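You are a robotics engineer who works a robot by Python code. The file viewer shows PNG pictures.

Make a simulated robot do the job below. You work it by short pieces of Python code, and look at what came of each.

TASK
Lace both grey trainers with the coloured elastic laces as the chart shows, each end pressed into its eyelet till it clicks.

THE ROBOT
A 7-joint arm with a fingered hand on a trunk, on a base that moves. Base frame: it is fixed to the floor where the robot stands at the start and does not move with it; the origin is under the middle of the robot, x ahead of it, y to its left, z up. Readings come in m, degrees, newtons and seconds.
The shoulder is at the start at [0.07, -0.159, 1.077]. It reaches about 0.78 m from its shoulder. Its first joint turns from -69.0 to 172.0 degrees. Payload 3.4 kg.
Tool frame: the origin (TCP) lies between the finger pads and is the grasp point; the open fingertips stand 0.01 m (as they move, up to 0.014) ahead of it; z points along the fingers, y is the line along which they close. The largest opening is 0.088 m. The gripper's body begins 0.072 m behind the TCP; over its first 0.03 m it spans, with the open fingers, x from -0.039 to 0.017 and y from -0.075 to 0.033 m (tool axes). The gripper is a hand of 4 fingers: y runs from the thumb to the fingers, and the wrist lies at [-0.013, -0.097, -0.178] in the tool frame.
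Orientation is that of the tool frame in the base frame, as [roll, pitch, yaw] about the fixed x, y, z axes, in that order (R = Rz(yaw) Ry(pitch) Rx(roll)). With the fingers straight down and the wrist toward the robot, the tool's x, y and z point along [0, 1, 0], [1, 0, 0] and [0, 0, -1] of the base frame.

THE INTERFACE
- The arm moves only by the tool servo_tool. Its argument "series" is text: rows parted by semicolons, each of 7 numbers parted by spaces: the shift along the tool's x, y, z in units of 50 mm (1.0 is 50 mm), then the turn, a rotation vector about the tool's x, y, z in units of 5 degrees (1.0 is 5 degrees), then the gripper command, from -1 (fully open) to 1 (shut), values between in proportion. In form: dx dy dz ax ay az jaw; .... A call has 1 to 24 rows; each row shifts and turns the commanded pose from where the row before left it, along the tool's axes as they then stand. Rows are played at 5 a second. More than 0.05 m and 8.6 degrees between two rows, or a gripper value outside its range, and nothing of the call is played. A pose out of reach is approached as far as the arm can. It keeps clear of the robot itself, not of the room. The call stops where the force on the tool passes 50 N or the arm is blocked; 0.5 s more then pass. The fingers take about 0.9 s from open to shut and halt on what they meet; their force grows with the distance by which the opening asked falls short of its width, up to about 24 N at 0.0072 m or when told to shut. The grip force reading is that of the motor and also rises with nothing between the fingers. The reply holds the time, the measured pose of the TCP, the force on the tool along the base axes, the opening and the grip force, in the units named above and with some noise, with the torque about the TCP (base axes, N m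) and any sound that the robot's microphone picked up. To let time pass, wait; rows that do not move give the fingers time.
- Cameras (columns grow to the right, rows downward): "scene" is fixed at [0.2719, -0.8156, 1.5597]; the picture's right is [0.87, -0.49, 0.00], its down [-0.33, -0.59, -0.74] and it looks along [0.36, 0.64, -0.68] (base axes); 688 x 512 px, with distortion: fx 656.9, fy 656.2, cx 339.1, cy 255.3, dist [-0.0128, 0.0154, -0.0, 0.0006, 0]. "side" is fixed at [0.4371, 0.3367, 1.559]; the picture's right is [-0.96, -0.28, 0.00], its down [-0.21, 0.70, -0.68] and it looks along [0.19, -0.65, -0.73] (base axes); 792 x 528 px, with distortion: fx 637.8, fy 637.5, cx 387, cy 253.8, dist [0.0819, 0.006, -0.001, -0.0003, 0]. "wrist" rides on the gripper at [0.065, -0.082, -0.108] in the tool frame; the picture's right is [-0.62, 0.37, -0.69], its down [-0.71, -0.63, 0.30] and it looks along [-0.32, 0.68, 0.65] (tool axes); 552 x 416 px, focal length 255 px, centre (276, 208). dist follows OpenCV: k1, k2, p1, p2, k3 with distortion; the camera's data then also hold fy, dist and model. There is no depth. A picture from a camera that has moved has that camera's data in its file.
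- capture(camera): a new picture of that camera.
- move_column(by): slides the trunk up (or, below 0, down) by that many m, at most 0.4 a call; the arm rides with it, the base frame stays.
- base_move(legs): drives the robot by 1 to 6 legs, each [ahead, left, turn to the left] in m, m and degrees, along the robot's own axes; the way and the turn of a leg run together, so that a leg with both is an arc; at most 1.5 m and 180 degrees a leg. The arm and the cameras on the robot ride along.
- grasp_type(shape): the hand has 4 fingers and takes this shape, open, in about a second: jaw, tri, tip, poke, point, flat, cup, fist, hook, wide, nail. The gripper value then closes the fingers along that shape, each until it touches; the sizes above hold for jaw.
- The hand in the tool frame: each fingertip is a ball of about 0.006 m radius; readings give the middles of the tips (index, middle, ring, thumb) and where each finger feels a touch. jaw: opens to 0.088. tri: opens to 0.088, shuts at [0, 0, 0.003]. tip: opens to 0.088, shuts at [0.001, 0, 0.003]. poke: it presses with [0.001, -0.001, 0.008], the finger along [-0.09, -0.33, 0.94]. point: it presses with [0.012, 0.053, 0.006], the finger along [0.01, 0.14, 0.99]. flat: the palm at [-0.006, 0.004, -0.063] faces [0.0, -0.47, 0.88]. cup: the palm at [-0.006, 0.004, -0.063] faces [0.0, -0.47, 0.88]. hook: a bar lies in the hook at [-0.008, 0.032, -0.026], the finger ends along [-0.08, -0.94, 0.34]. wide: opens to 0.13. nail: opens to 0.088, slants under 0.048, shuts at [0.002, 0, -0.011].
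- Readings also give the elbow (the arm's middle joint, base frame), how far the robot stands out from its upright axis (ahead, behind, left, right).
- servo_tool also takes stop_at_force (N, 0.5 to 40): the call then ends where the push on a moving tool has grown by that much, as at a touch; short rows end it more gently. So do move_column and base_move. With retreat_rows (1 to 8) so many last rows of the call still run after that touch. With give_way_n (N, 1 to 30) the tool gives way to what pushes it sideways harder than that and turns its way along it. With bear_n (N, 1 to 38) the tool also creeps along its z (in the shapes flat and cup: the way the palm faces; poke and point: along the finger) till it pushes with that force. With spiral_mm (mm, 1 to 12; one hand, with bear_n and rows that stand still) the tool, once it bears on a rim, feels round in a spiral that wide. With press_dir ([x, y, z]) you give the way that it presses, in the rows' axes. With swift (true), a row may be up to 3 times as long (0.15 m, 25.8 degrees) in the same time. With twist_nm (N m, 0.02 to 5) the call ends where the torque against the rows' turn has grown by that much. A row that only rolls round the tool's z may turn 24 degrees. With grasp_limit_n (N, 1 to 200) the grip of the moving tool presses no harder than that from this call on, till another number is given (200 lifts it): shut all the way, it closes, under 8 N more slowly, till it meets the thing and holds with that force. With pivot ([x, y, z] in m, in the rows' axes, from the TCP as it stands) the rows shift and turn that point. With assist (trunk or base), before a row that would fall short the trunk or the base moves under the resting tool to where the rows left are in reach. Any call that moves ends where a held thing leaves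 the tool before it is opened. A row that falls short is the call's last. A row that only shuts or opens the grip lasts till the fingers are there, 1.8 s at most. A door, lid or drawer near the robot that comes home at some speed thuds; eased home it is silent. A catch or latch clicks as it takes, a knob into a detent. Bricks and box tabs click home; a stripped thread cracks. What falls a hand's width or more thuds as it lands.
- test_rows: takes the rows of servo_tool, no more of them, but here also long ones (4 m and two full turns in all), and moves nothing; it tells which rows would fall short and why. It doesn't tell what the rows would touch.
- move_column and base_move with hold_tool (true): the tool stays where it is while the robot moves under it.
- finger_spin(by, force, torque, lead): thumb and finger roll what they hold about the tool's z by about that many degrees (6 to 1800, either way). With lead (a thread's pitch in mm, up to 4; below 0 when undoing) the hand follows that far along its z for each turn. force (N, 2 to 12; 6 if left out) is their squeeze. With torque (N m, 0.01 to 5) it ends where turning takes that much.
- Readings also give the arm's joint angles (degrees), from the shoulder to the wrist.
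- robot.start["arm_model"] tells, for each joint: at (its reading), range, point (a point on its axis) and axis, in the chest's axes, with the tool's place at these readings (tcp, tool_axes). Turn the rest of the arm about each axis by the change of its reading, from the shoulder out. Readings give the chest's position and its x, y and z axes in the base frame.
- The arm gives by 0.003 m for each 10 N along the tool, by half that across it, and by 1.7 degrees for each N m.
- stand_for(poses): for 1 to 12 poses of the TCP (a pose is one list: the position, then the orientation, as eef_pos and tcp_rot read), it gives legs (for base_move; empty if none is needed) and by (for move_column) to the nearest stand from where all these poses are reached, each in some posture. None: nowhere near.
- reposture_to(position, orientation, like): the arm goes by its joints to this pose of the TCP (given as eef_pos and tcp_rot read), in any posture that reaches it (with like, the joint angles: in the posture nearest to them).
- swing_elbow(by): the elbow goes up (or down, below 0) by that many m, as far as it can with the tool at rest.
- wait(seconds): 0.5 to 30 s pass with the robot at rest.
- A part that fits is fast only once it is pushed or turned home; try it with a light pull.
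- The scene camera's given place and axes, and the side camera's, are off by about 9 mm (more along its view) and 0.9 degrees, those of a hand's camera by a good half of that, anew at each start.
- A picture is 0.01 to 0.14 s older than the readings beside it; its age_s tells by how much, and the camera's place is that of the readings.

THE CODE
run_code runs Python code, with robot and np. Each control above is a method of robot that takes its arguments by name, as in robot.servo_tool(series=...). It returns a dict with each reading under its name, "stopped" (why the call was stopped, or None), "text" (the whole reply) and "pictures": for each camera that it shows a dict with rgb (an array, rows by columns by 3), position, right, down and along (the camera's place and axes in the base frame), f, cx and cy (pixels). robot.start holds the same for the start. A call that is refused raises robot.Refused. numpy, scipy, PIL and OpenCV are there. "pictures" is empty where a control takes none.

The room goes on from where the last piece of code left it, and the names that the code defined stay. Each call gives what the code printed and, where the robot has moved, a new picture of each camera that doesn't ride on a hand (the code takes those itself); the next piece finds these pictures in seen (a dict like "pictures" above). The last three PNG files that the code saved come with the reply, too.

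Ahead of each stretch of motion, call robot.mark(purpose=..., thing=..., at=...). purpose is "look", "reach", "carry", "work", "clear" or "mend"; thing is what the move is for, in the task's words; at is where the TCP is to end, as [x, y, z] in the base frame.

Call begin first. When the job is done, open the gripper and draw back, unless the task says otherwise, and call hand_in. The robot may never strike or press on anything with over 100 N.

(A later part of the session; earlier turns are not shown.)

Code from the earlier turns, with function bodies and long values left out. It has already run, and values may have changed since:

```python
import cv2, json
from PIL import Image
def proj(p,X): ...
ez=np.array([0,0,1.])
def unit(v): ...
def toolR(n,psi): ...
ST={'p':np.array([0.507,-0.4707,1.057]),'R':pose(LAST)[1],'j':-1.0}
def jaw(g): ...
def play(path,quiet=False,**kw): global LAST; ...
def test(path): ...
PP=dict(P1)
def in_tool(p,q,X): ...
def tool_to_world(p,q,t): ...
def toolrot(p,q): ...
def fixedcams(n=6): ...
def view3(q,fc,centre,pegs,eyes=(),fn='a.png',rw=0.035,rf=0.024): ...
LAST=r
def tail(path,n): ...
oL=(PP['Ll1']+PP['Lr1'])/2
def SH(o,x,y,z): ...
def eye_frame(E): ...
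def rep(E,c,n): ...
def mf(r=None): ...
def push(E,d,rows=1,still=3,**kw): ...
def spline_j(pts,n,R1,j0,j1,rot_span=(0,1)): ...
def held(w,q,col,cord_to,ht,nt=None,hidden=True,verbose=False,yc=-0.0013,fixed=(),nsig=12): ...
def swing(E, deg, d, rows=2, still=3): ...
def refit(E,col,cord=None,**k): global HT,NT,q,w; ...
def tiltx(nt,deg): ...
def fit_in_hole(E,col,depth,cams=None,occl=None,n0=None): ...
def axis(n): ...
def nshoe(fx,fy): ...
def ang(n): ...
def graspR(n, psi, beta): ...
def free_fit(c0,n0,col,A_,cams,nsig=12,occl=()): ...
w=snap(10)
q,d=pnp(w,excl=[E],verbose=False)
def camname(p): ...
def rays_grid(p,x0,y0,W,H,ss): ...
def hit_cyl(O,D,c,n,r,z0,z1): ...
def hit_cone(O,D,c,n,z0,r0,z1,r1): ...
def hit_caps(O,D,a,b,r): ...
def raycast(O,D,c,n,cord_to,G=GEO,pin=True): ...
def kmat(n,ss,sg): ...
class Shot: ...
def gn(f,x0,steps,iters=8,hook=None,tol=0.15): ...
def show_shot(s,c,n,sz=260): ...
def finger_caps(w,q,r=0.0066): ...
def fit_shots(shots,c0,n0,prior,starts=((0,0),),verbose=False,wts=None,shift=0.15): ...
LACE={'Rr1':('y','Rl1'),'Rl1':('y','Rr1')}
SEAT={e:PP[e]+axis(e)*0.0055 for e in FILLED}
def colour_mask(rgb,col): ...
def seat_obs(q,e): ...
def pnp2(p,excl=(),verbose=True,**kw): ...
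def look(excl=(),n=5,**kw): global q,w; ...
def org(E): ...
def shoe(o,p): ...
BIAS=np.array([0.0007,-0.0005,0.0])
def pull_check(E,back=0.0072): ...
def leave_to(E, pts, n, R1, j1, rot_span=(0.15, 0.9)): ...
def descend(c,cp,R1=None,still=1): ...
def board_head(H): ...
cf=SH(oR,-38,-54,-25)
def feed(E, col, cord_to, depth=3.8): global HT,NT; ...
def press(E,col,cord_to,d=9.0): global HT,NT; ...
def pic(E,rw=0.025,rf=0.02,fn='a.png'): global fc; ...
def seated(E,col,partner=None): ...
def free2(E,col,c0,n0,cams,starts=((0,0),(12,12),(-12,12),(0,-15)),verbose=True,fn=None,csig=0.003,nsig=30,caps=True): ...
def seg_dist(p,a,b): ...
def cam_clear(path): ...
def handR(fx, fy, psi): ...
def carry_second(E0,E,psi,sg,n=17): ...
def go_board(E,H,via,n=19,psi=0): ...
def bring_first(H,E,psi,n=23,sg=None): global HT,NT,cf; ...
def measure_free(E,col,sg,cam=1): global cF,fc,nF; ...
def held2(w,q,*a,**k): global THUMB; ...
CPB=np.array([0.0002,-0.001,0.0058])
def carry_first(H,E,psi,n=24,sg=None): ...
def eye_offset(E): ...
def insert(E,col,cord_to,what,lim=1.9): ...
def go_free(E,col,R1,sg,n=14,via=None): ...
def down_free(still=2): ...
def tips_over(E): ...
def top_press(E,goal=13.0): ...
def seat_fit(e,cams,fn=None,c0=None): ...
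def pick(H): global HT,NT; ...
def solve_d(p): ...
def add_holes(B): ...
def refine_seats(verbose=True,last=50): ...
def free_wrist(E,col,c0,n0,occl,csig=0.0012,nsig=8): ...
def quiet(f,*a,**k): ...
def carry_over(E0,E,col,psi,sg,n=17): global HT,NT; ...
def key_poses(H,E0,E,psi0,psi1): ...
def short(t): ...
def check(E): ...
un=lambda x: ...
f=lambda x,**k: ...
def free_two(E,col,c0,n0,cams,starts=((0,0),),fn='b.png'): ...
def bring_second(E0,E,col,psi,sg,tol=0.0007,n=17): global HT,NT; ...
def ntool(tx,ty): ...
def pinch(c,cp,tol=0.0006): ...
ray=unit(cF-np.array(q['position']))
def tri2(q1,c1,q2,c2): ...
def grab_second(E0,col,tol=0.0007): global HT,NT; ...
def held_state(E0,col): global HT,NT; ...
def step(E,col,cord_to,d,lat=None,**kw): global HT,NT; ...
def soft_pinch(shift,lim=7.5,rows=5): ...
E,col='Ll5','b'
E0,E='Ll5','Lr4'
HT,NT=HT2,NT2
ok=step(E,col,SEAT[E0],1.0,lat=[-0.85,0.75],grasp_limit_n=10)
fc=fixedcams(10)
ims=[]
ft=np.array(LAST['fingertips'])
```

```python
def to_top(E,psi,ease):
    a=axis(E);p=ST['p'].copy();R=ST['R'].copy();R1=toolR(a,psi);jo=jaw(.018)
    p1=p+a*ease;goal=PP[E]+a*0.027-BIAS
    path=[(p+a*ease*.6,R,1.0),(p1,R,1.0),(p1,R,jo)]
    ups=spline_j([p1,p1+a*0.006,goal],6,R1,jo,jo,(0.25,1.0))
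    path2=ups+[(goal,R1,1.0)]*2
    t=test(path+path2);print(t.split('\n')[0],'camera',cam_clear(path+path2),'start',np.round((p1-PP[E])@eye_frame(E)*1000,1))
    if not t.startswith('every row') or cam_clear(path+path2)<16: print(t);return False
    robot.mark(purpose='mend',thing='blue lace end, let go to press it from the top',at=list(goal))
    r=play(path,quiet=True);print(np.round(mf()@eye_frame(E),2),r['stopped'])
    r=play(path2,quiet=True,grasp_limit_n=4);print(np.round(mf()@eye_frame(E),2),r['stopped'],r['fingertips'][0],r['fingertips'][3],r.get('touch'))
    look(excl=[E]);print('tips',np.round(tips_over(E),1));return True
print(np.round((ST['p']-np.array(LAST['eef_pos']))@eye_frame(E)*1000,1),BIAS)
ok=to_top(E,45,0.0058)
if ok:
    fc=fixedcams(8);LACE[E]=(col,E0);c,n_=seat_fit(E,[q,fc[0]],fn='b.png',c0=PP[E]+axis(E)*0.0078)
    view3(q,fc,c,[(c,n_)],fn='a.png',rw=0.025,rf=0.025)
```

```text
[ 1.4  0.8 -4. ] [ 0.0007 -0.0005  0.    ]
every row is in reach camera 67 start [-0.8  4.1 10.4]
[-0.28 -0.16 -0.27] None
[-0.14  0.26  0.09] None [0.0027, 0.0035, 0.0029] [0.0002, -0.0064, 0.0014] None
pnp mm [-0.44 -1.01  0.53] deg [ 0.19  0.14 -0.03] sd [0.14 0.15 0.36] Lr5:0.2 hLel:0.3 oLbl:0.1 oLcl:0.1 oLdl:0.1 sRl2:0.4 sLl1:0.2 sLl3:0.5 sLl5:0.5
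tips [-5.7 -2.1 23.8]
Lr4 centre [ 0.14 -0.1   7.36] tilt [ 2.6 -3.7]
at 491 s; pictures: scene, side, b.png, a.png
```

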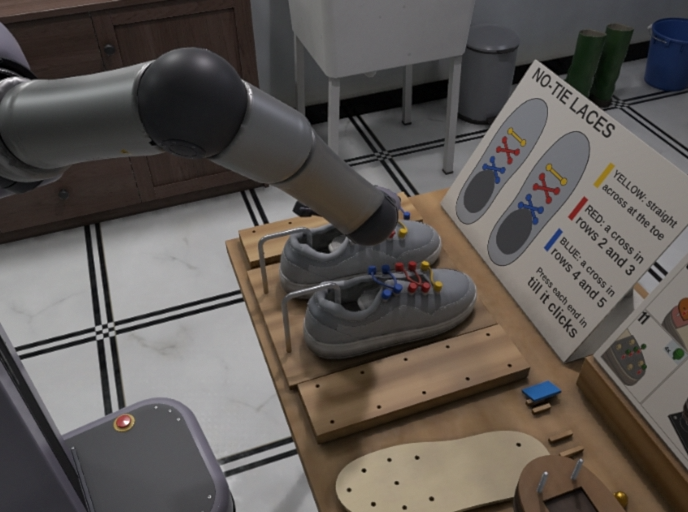

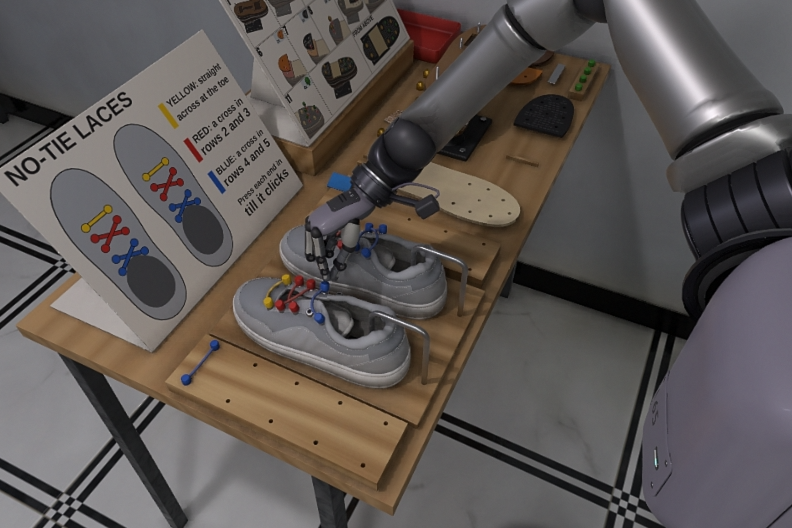

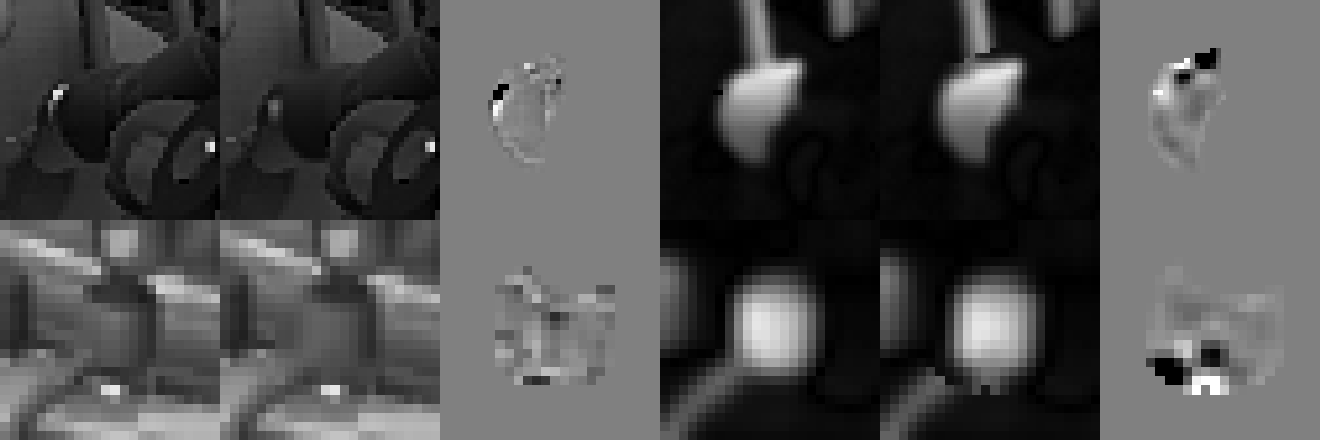

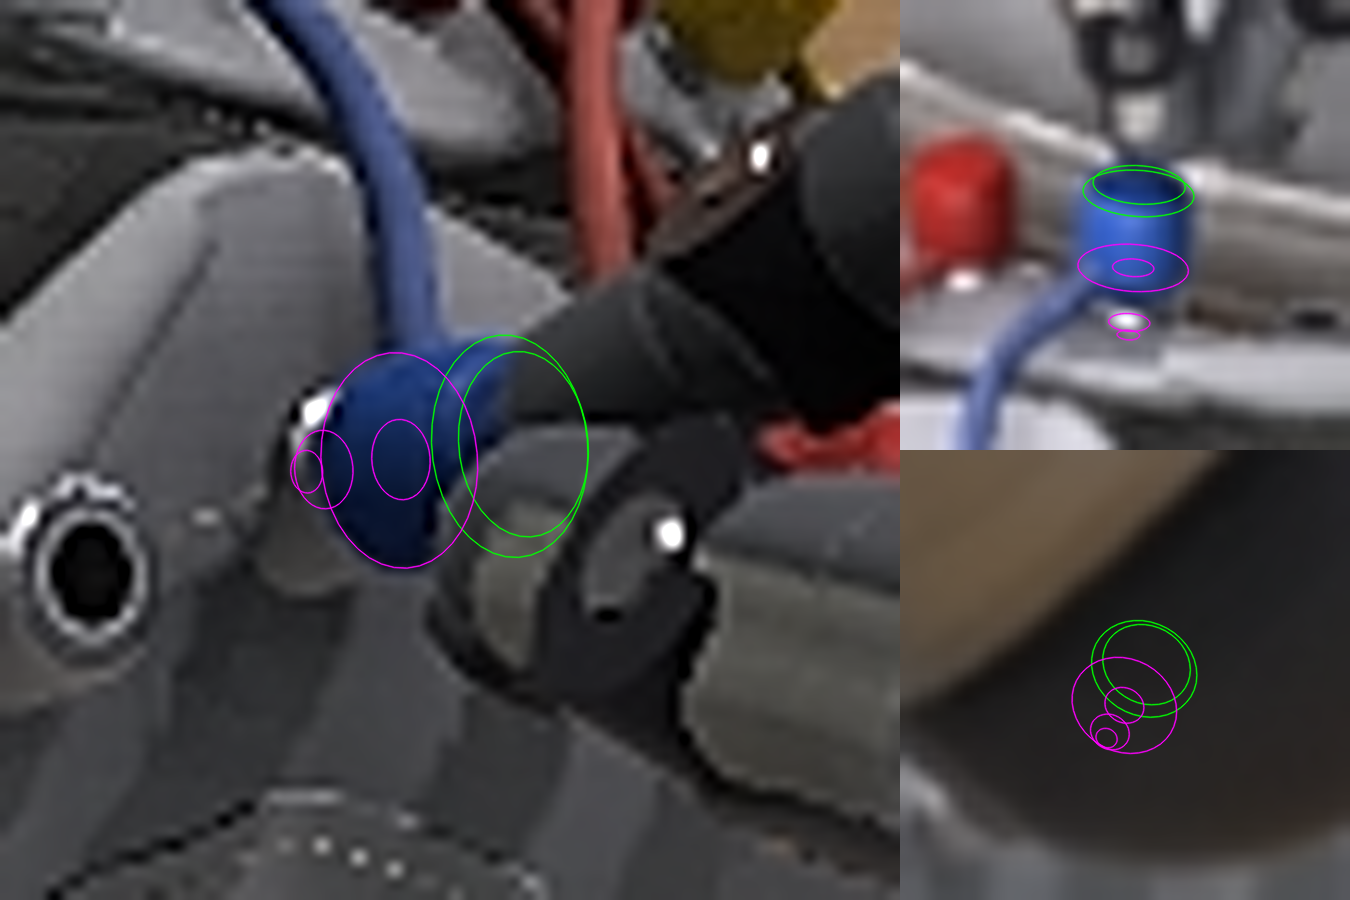

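```python
print('cmd-meas',np.round((ST['p']-np.array(LAST['eef_pos']))@eye_frame(E)*1000,1),'tcp (cam)',np.round((tool_to_world(w,q,[0,0,0])-PP[E])@eye_frame(E)*1000,1),'tcp (cmd)',np.round((ST['p']-PP[E])@eye_frame(E)*1000,1))
print(LAST['text'])
ft=np.array(LAST['fingertips']);im=fc[0]['rgb'].astype(np.uint8).copy();uv=proj(fc[0],PP[E]+axis(E)*0.02)[0];x0,y0=int(uv[0])-30,int(uv[1])-30
cr=cv2.resize(im[y0:y0+60,x0:x0+60],(900,900),interpolation=cv2.INTER_CUBIC)
for i in range(4):
    u=(proj(fc[0],tool_to_world(w,q,ft[i]))[0]-[x0,y0]+.5)*15;cv2.circle(cr,(int(u[0]),int(u[1])),12,(0,255,0),2)
Image.fromarray(cr).save('a.png')
```

```text
cmd-meas [2.6 1.6 1.7] tcp (cam) [-3.6 -2.1 26. ] tcp (cmd) [-0.8  0.3 26.8]
clock: 491.1
eef_pos: [0.6707, -0.1767, 0.9224]
tcp_rot: [166.4, -16.3, 126.9]
wrist_force: [0.6, -0.1, 0.5]
mean force: [-0.1, 0.23, 0.19]
wrist_torque: [-0.01, 0.0, 0.01]
finger_gap: 0.0
finger_force: 4.1
shape: tip
fingertips: [[0.0027, 0.0035, 0.0029], [-0.0083, -0.003, -0.0437], [-0.0209, -0.0059, -0.0502], [0.0002, -0.0064, 0.0014]]
joint angles: [131.7, 50.5, 2.7, 99.7, 43.9, -28.2, -110.1]
elbow: [0.4045, -0.3256, 1.2844]
joints allow a turn about the tool's z of: [360.0, -140.0]
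trunk travel left (down, up): [-0.81, 0.03]
robot x, y, heading: [0.181, 0.0508, -0.2]
stands out: [0.535, 0.244, 0.247, 0.445]
chest position: [0.1813, 0.046, 1.1855]
chest axes: [[1.0, -0.0015, -0.0005], [0.0015, 1.0, 0.0016], [0.0005, -0.0016, 1.0]]
at 491 s; pictures: a.png
```

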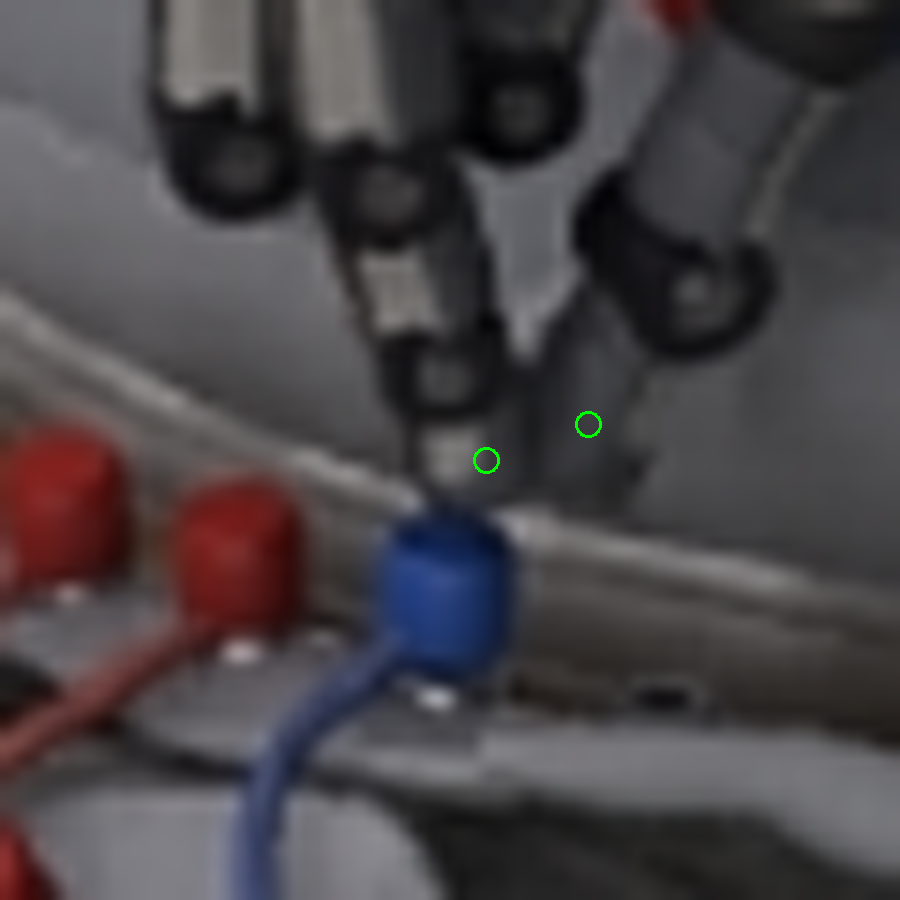

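```python
robot.mark(purpose='work',thing='blue lace end, press it home in left shoe eyelet r4',at=list(PP[E]+axis(E)*0.017))
r=push(E,[4.0,1.2,-2.5],rows=2,still=1);look(excl=[E],verbose=False);t_=tips_over(E);print(np.round(t_,1),'cmd-meas',np.round((ST['p']-np.array(LAST['eef_pos']))@eye_frame(E)*1000,1))
if np.hypot(*t_[:2])<2.2: print(top_press(E,11.0))
fc=fixedcams(8);view3(q,fc,PP[E]+axis(E)*0.008,[(PP[E]+axis(E)*0.0054,axis(E))],fn='a.png',rw=0.025,rf=0.025)
```

```text
push [ 4.   1.2 -2.5] F [-0.46 -0.18  1.12] grip 4.3 0.0 None []
[-2.  -1.8 21.3] cmd-meas [1.7 2.1 1. ]
at 492 s; pictures: scene, side, a.png
```

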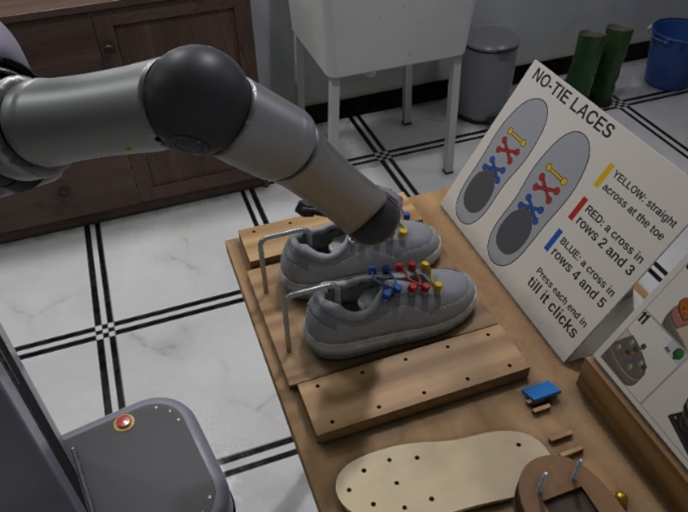

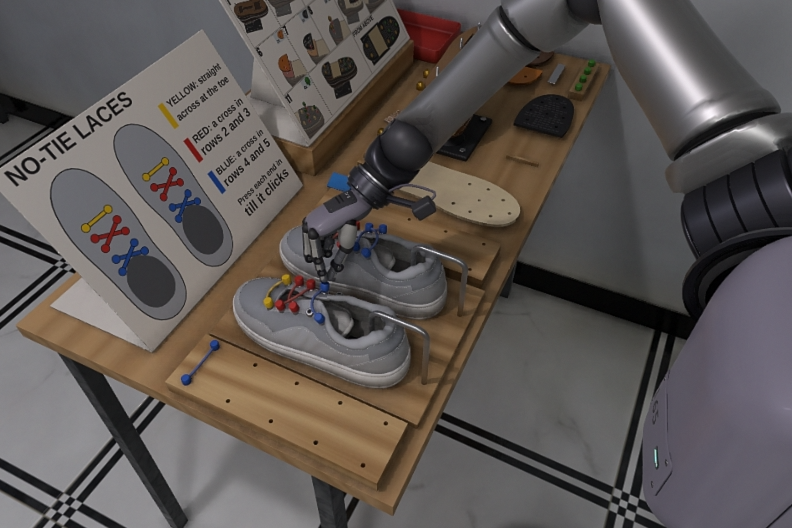

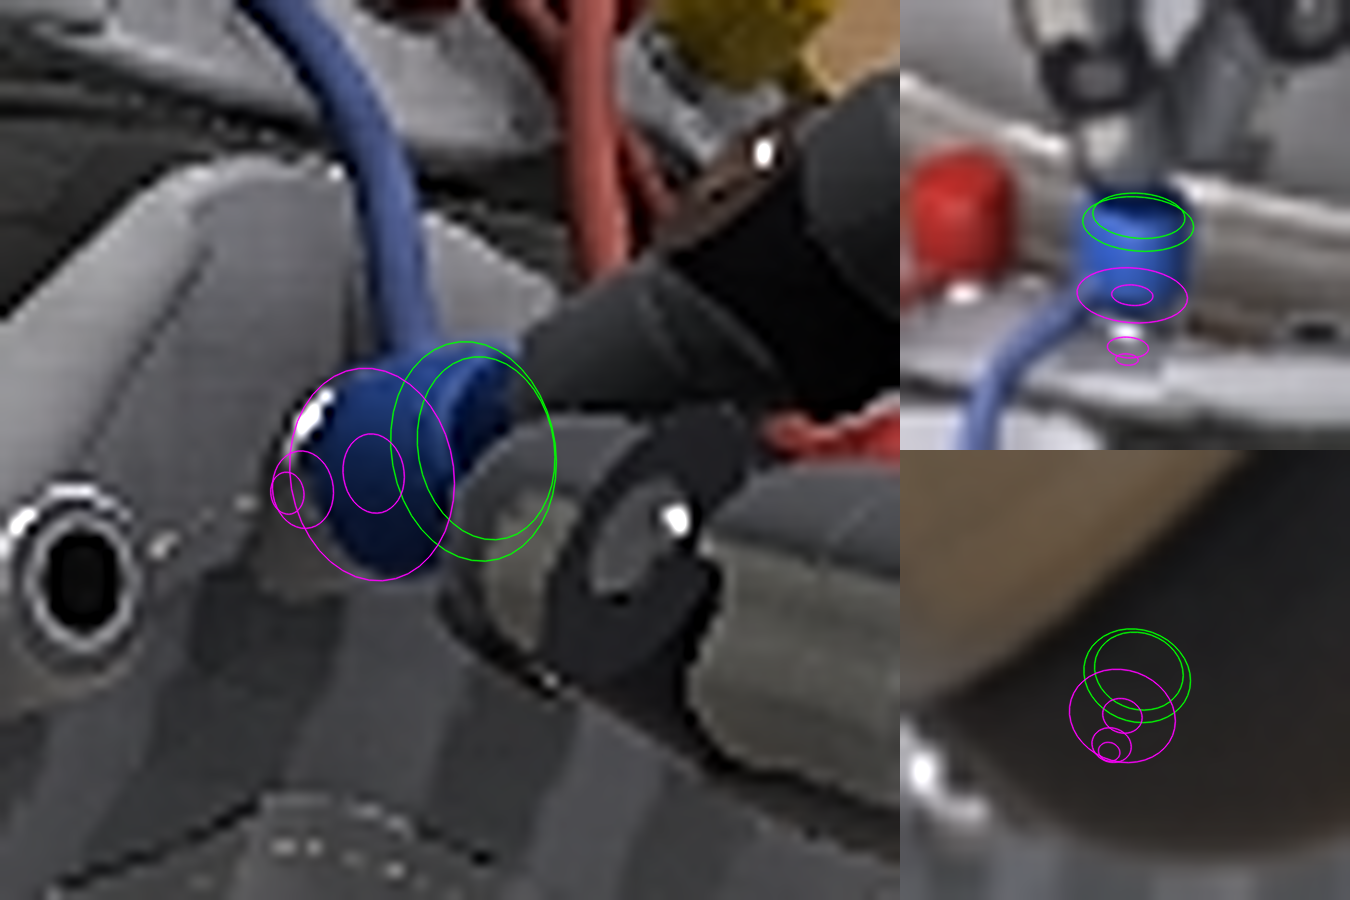

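```python
print(top_press(E,11.0))
fc=fixedcams(8);view3(q,fc,PP[E]+axis(E)*0.008,[(PP[E]+axis(E)*0.0054,axis(E))],fn='a.png',rw=0.025,rf=0.025)
```

```text
top press [-1.21 -1.22 10.69] None ['heard: snap'] [0.0017, 0.0026, 0.0032] [-0.0005, -0.005, 0.0018] [None, None, None, [0.0001, -0.0052, 0.0055]]
tips [ 2.2 -0.  16.2]
True
at 494 s; pictures: scene, side, a.png
```

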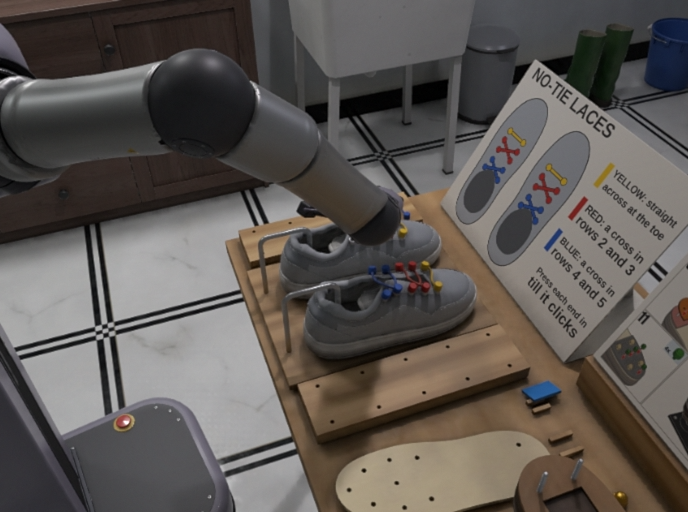

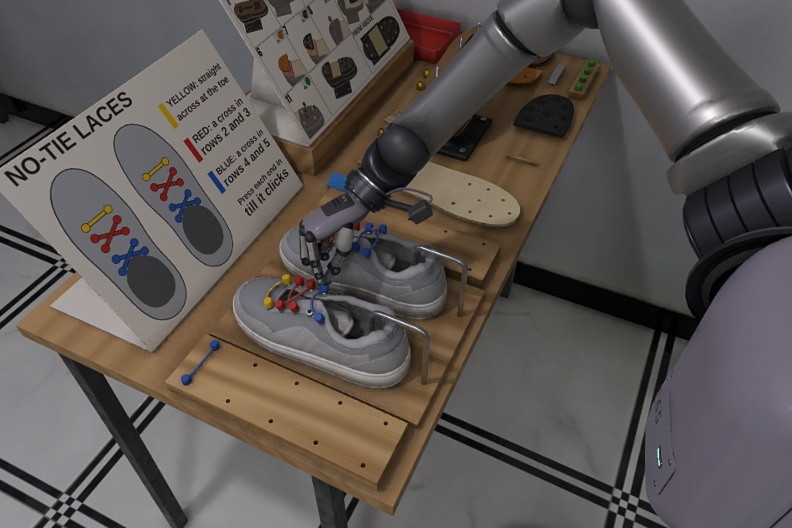

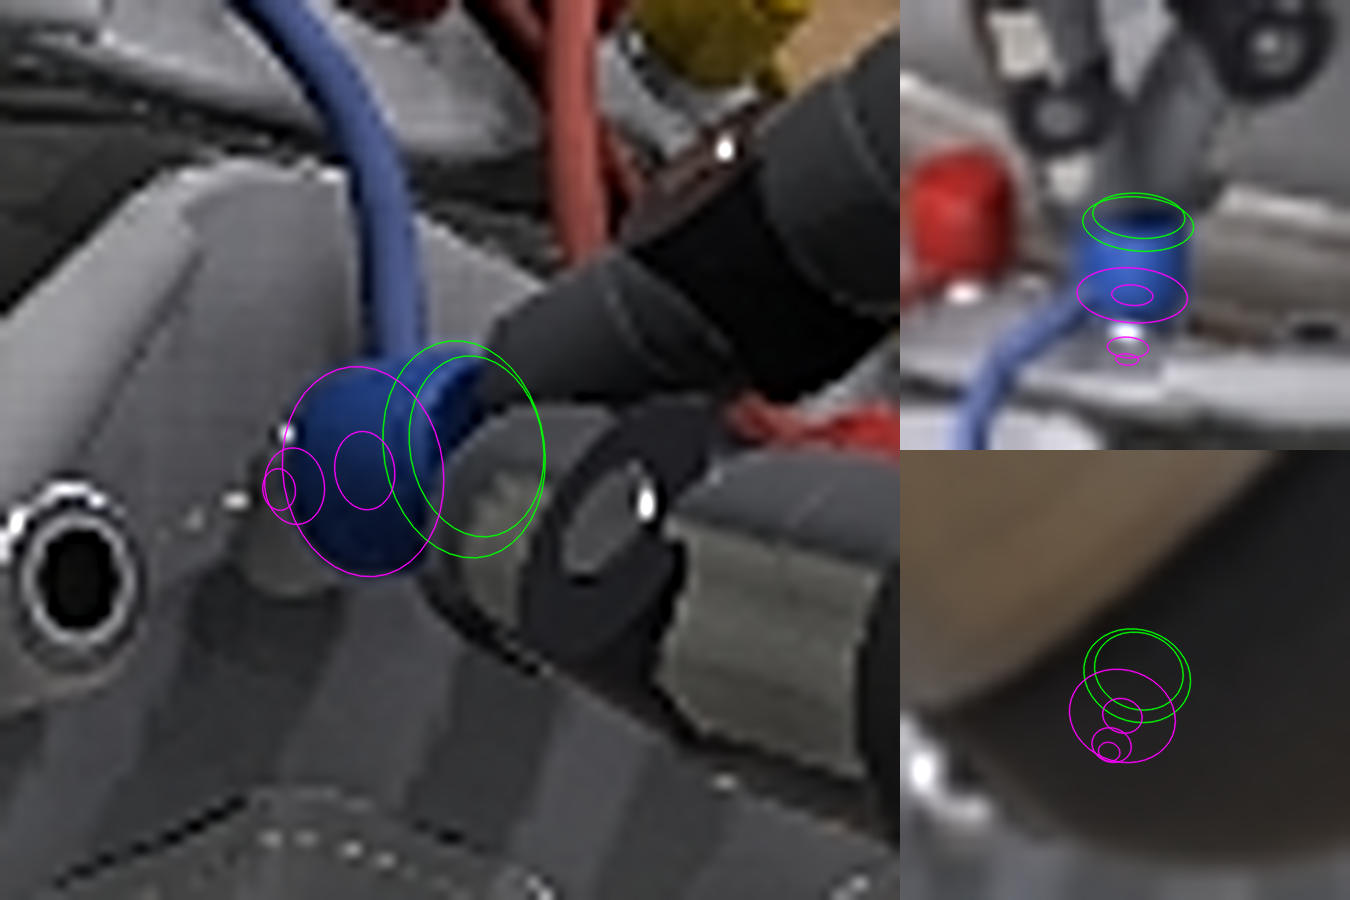

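```python
seated(E,col,E0)
def tri(pa,ua,pb,ub):
    o1,d1=ray(pa,ua);o2,d2=ray(pb,ub);t=np.linalg.lstsq(np.c_[d1,-d2],o2-o1,rcond=None)[0];A_,B_=o1+d1*t[0],o2+d2*t[1];return (A_+B_)/2,np.linalg.norm(A_-B_)*1000
for nm,ua,ub in (('bottom left',(152,349),(441,215)),('bottom right',(302,187),(567,362)),('top right',(205,31),(688,172))):
    X,e_=tri(fc[0],ua,fc[1],ub);print(nm,shoe(oL,X),round(e_,1))
print(shoe(oL,PP['hLel']),shoe(oL,PP['hLer']),shoe(oL,PP['hRel']),shoe(oL,PP['hRer']))
```

```text
bottom left [150.2 108.1 -93.3] 16.0
bottom right [ 148.6 -281.6  -80. ] 4.0
top right [ 266.3 -255.   202.4] 8.1
[ 59.5 141.9 -53.7] [ 59.8  81.5 -54.6] [  59.7 -209.3  -55.1] [  59.9 -269.8  -55.4]
at 494 s; pictures: none, as the robot has not moved
```

```python
H='hLel';a=axis(E);p=ST['p'].copy();R1=toolR(ez,0);pg=PP[H]-R1@CPB+ez*0.018-BIAS
path=tail(spline_j([p,p+a*0.010,p+a*0.020,SH(oL,-42,10,56),SH(oL,12,85,42),SH(oL,54,136,-3),pg],21,R1,1.0,jaw(.023),(0.15,0.9)),1)
print([round(j,2) for _,_,j in path]);t=test(path);print(t.split('\n')[0],cam_clear(path))
if t.startswith('every row') and cam_clear(path)>16:
    robot.mark(purpose='clear',thing='seated lace end',at=list(path[3][0]));play(path[:3],quiet=True)
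    robot.mark(purpose='reach',thing='blue lace',at=list(pg-ez*0.018));r=play(path[3:]);look()
    if not r['stopped']: r=pick(H)
Image.fromarray(w['rgb'].astype(np.uint8)).resize((1104,832)).save('c.png')
```

```text
[0.96, 0.93, 0.89, 0.85, 0.81, 0.78, 0.74, 0.7, 0.66, 0.63, 0.59, 0.55, 0.51, 0.48, 0.48, 0.48, 0.48, 0.48, 0.48, 0.48, 0.48, 0.48]
every row is in reach 100
clock=498.9 pos=[0.8232, -0.032, 0.8504] rot=[180.0, 0.1, 79.9] force=[0.6, -0.1, -0.3] gap=0.0243 force=0.0 joint angles=[97.5, 13.2, 40.2, 67.2, 70.4, 36.1, -92.3] | stopped: None | joints allow a turn about the tool's z of: [60.0, -20.0]
pnp mm [-0.45 -0.12  2.23] deg [-0.   -0.02 -0.04] sd [0.12 0.22 0.66] hLel:0.3 oLdl:0.1
hLel shift [-0.04 -0.01] in tool [ 2.48 -0.28 23.94]
to go (tool) [ 2.3  0.7 18.4]
[-0.7  0.6  0.1] None
pnp mm [-0.99  0.28  1.51] deg [-0.   -0.06 -0.09] sd [0.09 0.19 0.55] hLel:0.2 oLdl:0.1
hLel shift [-0.07 -0.08] in tool [ 0.01 -0.44  4.52]
centring by [-0.   0.  -1.3]
pinch 0.011 9.8 None [] [0.0014, 0.0102, 0.0034] [-0.0004, -0.0087, 0.0021] [[0.0006, 0.0073, 0.0035], None, None, [-0.0005, -0.005, 0.0017]]
pnp mm [-0.69 -0.71  0.41] deg [-0.    0.02  0.03] sd [0.09 0.31 1.5 ] oLdl:0.0
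     123.0 [-1.99  0.94  5.62] [1.5 0.4]
at 502 s; pictures: scene, side, c.png
```

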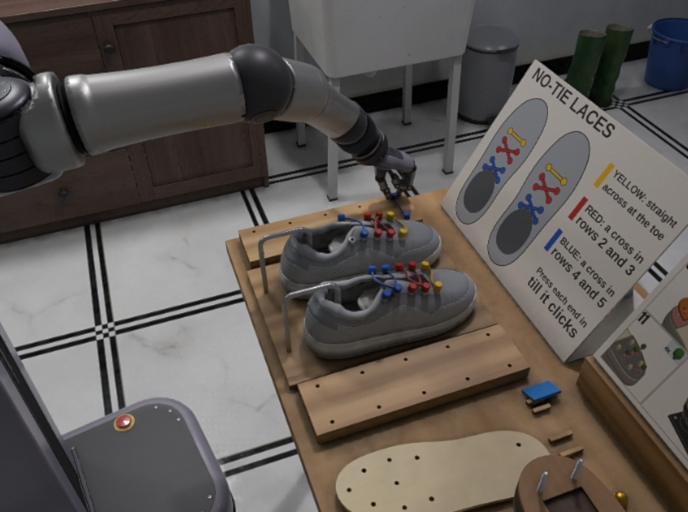

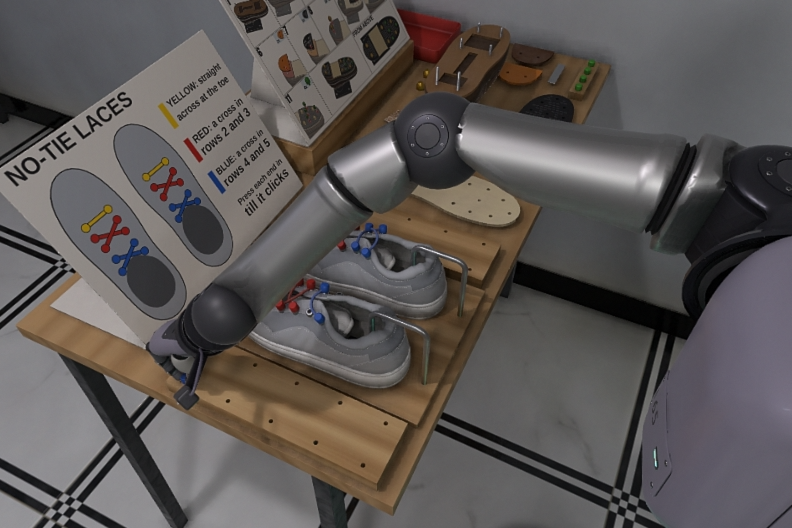

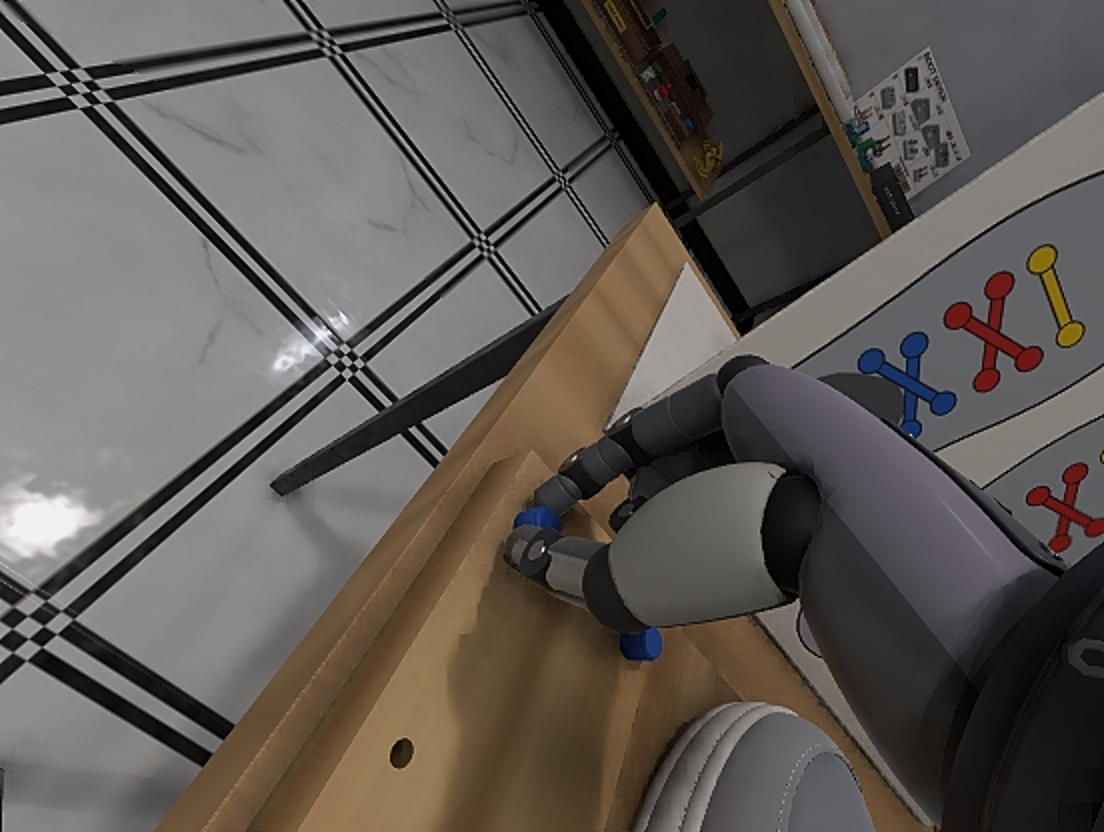

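```python
E,col='Ll4','b'
ok=bring_first(H,E,-52,n=23);print(ok,LAST['touch'],LAST['finger_force'])
if ok:
    add_holes('L');fc=fixedcams(8)
    c,n_,HT2,NT2=held2(w,q,col,cf,HT,NT,fixed=[fc[1]],fn='b.png');rep(E,c,n_);pic(E)
```

```text
every row is in reach camera 188
clock=507.0 pos=[0.6848, -0.1195, 0.9224] rot=[165.2, 15.9, 25.5] force=[0.7, 0.8, -0.1] gap=0.0112 force=8.7 joint angles=[112.2, 10.2, 35.0, 92.5, 84.8, 86.6, -49.1] | stopped: None | touch: [[0.0001, 0.0062, 0.0021], -, -, [-0.0011, -0.005, 0.0017]] / joints allow a turn about the tool's z of: [270.0, -100.0]
[] [0.0014, 0.0102, 0.0034] [-0.0004, -0.0087, 0.0021]
pnp mm [-0.42 -0.85 -0.56] deg [ 0.09 -0.02  0.01] sd [0.15 0.17 0.26] oLcr:0.1 oLdr:0.3 sRl1:0.5 sRr1:0.2 sRl2:0.3 sRr2:0.7 sRl4:0.5 sLl1:0.5 sLr1:0.1 sLl3:1.1 sLr2:0.2 sLl2:0.7 sLr3:0.2 sLl5:0.2
     142.5 [-2.26  1.1   5.03] [-2.9 -6.8]
     142.7 [-2.18  1.03  4.93] [-2.8 -7.3]
     142.9 [-2.27  1.06  5.05] [-2.  -6.4]
Ll4 tip (eyelet axes) [ 0.3  -3.06  5.58] tilt [-6.4  3.8] centre [-1.2 -2.2 18.5]
True [[0.0001, 0.0062, 0.0021], None, None, [-0.0011, -0.005, 0.0017]] 8.7
     214.8 [-2.35  0.98  5.04] [0.3 0.6]
     219.1 [-2.35  1.13  5.14] [-1.5 -4.7]
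     220.1 [-2.7   1.61  5.41] [-11.3 -10.4]
Ll4 tip (eyelet axes) [-1.45 -2.16  5.46] tilt [ 0.6 -0. ] centre [-1.3 -2.2 18.5]
at 507 s; pictures: scene, side, b.png, a.png
```

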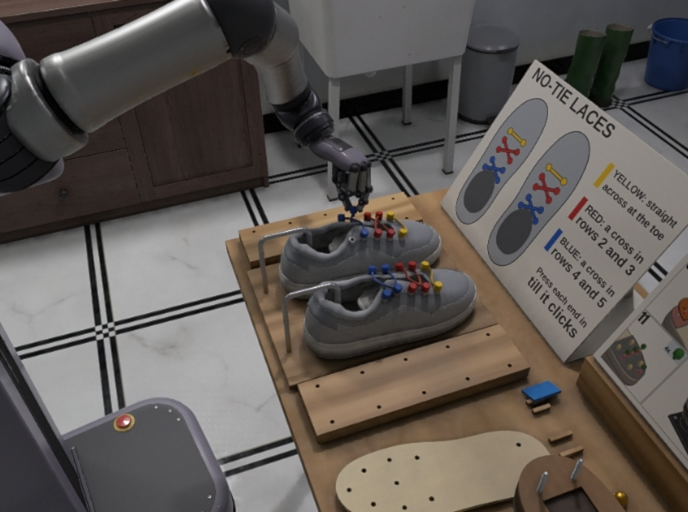

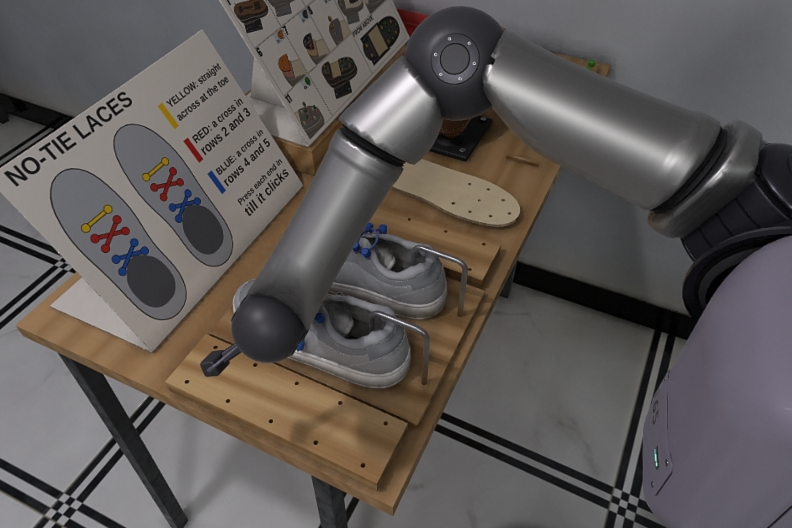

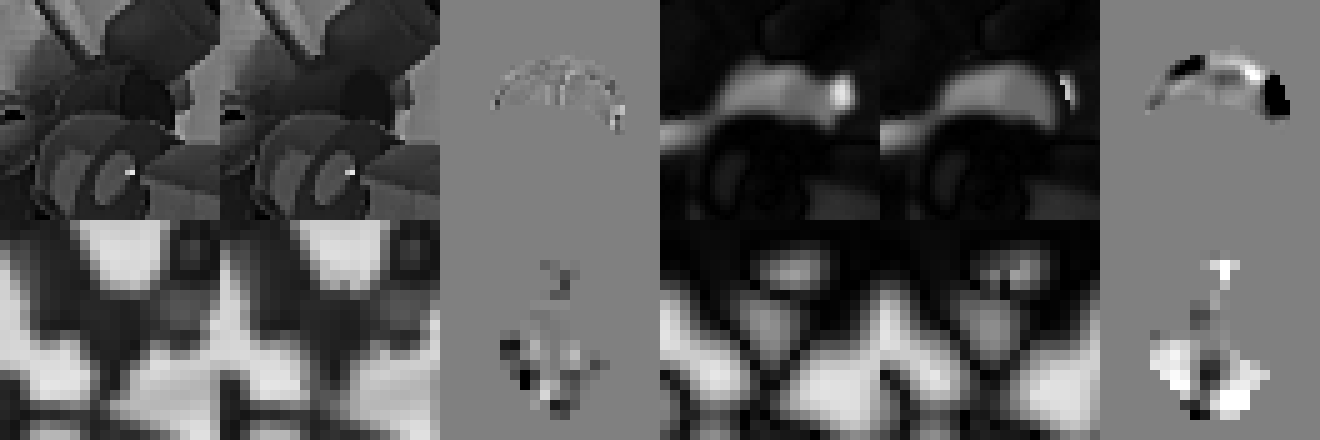

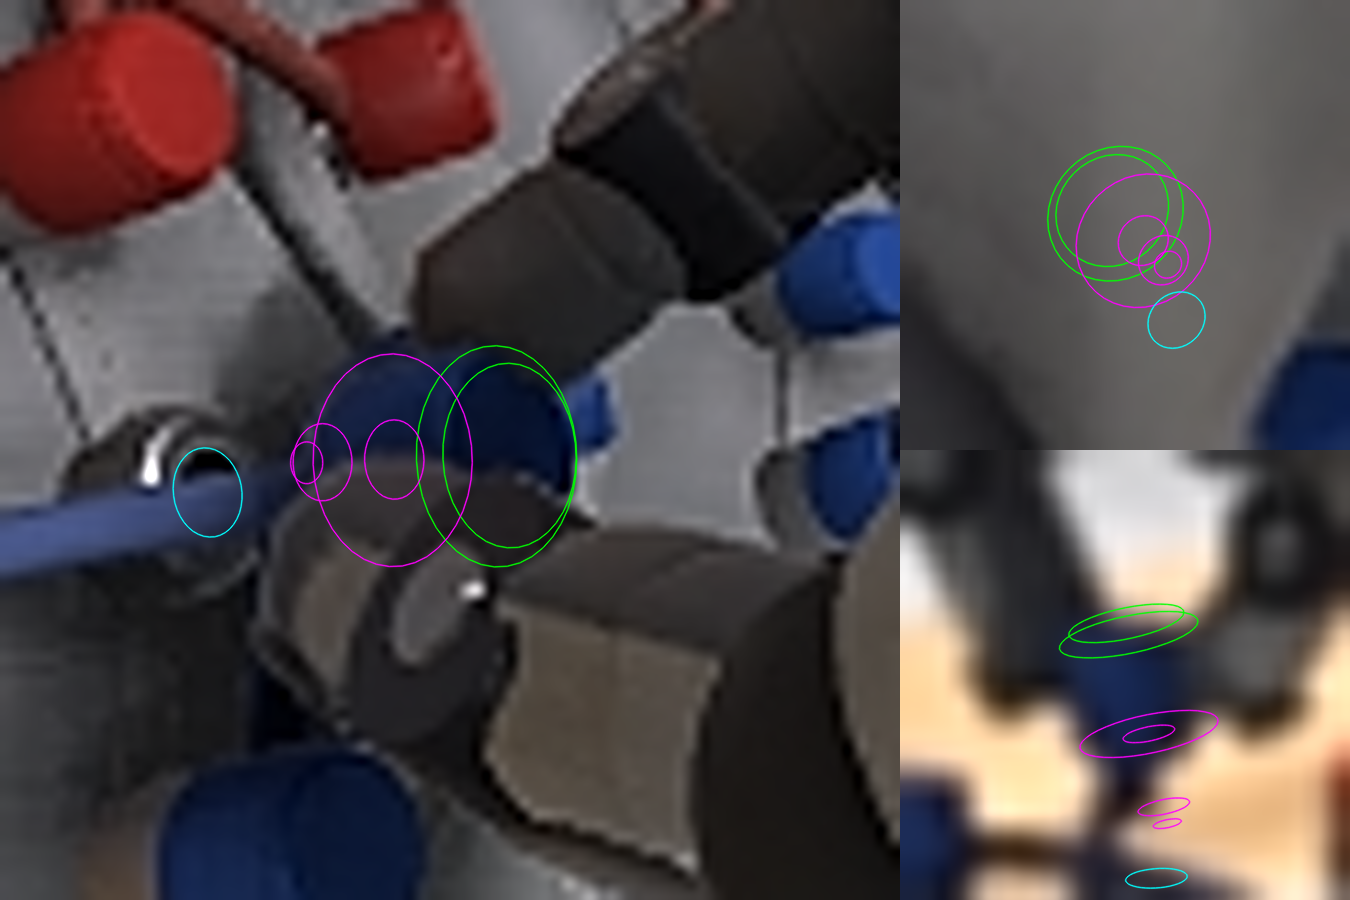

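```python
HT=np.array([-.0022,.0008,.0052]);NT=unit(np.array([0.0,0.01,-1.]));NTk=NT.copy()
robot.mark(purpose='work',thing='blue lace, first end into left shoe eyelet l4',at=list(PP[E]+axis(E)*0.010))
print(feed(E,col,cf,depth=4.5));print(LAST['touch'],LAST['finger_gap'],LAST['finger_force']);pic(E)
print(np.round(in_tool(w,q,PP[E]+axis(E)*0.0103)*1000,2),np.round(np.degrees(np.arcsin(toolrot(w,q).T@axis(E))),1))
```

```text
Ll4 tip (eyelet axes) [-0.01  1.1   1.82] tilt [-0.1 -0.1] centre [-0.   1.1 14.8]
F [ 0.89 -0.65  4.82] 9.2 0.0112 None [] [0.001, 0.0103, 0.0015] [0.0014, -0.0093, 0.0026]
     191.8 [-2.11  0.96  3.88] [ 4.1 -3.7]
Ll4 tip (eyelet axes) [-0.13 -0.95 -2.05] tilt [0.4 5.8] centre [-0.   0.4 10.9]
True
[[-0.0002, 0.0077, 0.0016], None, None, [-0.0002, -0.0049, 0.0019]] 0.0112 9.2
[-2.31  1.27  4.47] [  0.2   0.6 -89.3]
at 510 s; pictures: scene, side, a.png
```

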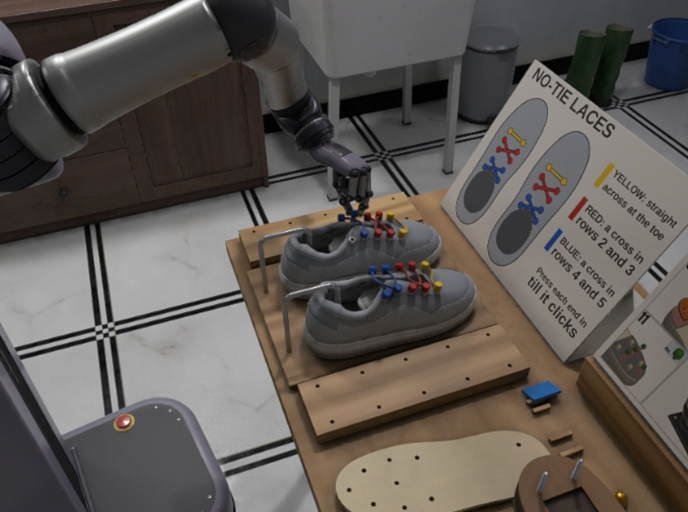

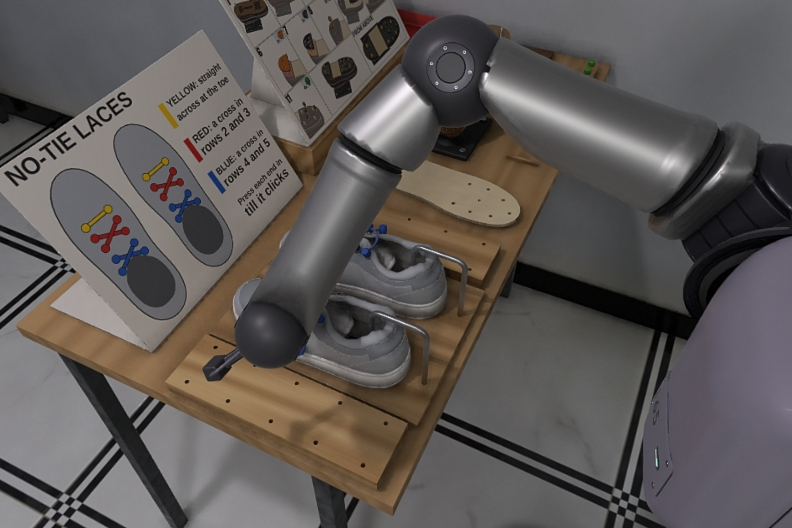

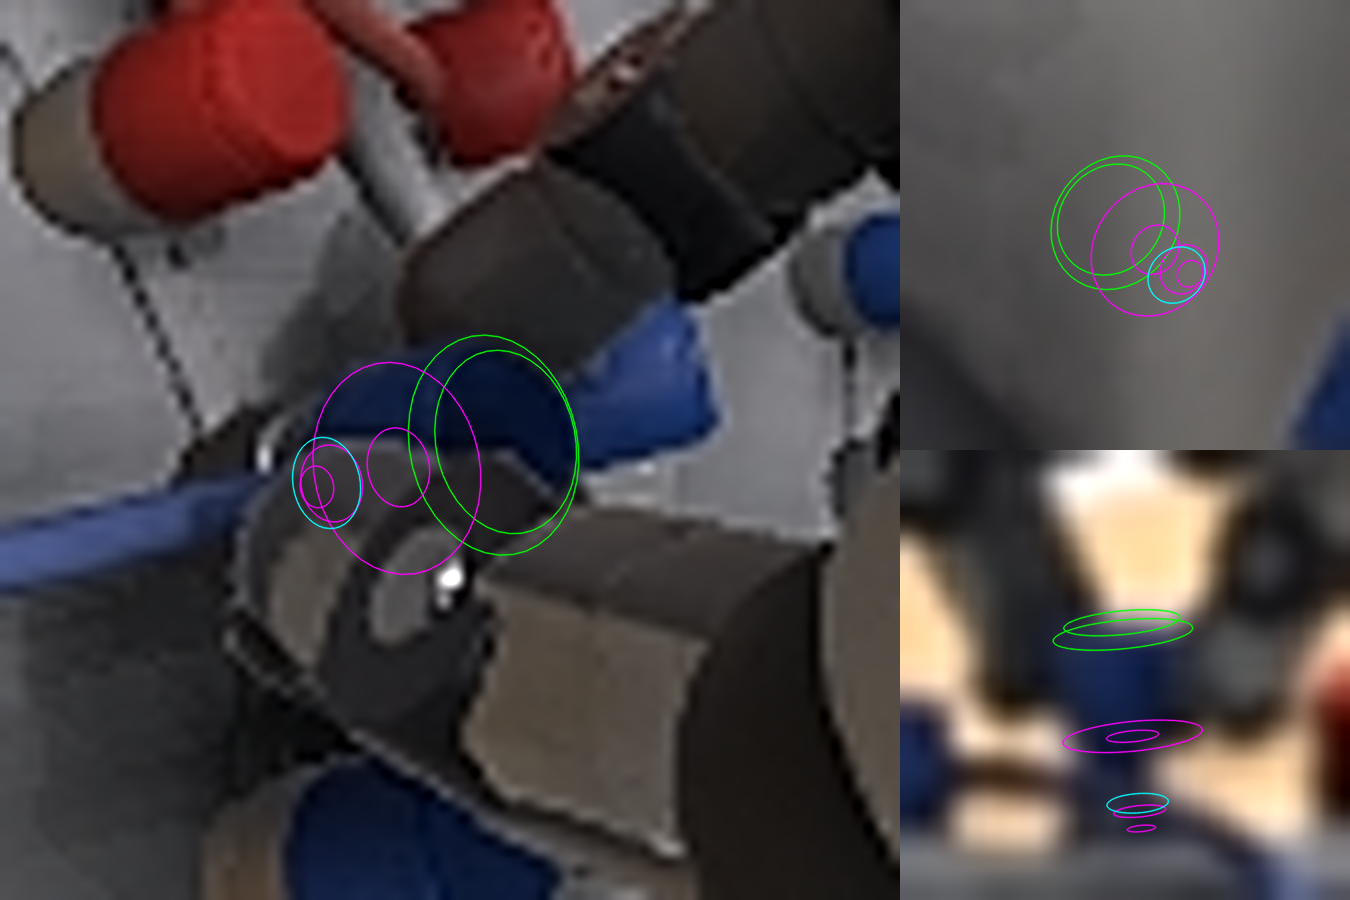

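```python
NT=NTk.copy()
ok=step(E,col,cf,4.5,lat=[0.4,-0.3]);print(ok);pic(E)
print(np.round(in_tool(w,q,PP[E]+axis(E)*0.008)*1000,2))
```

```text
push [ 0.4 -0.3 -4.5] F [0.5  0.12 7.1 ] grip 9.0 0.01 None ['touch: [[0.0016, 0.0071, 0.0021], -, -, [-0.0002, -0.0061, 0.0024]]']
[] [0.001, 0.0103, 0.0015] [-0.0003, -0.009, 0.0023]
     141.9 [-2.3   0.86  3.62] [ 5.5 -2. ]
Ll4 tip (eyelet axes) [-0.46 -0.93 -4.09] tilt [2.5 5.4] centre [0.1 0.3 8.8]
offset -2.47 height of pinch 1.97
False
[-2.56  1.02  4.46]
at 512 s; pictures: scene, side, a.png
```

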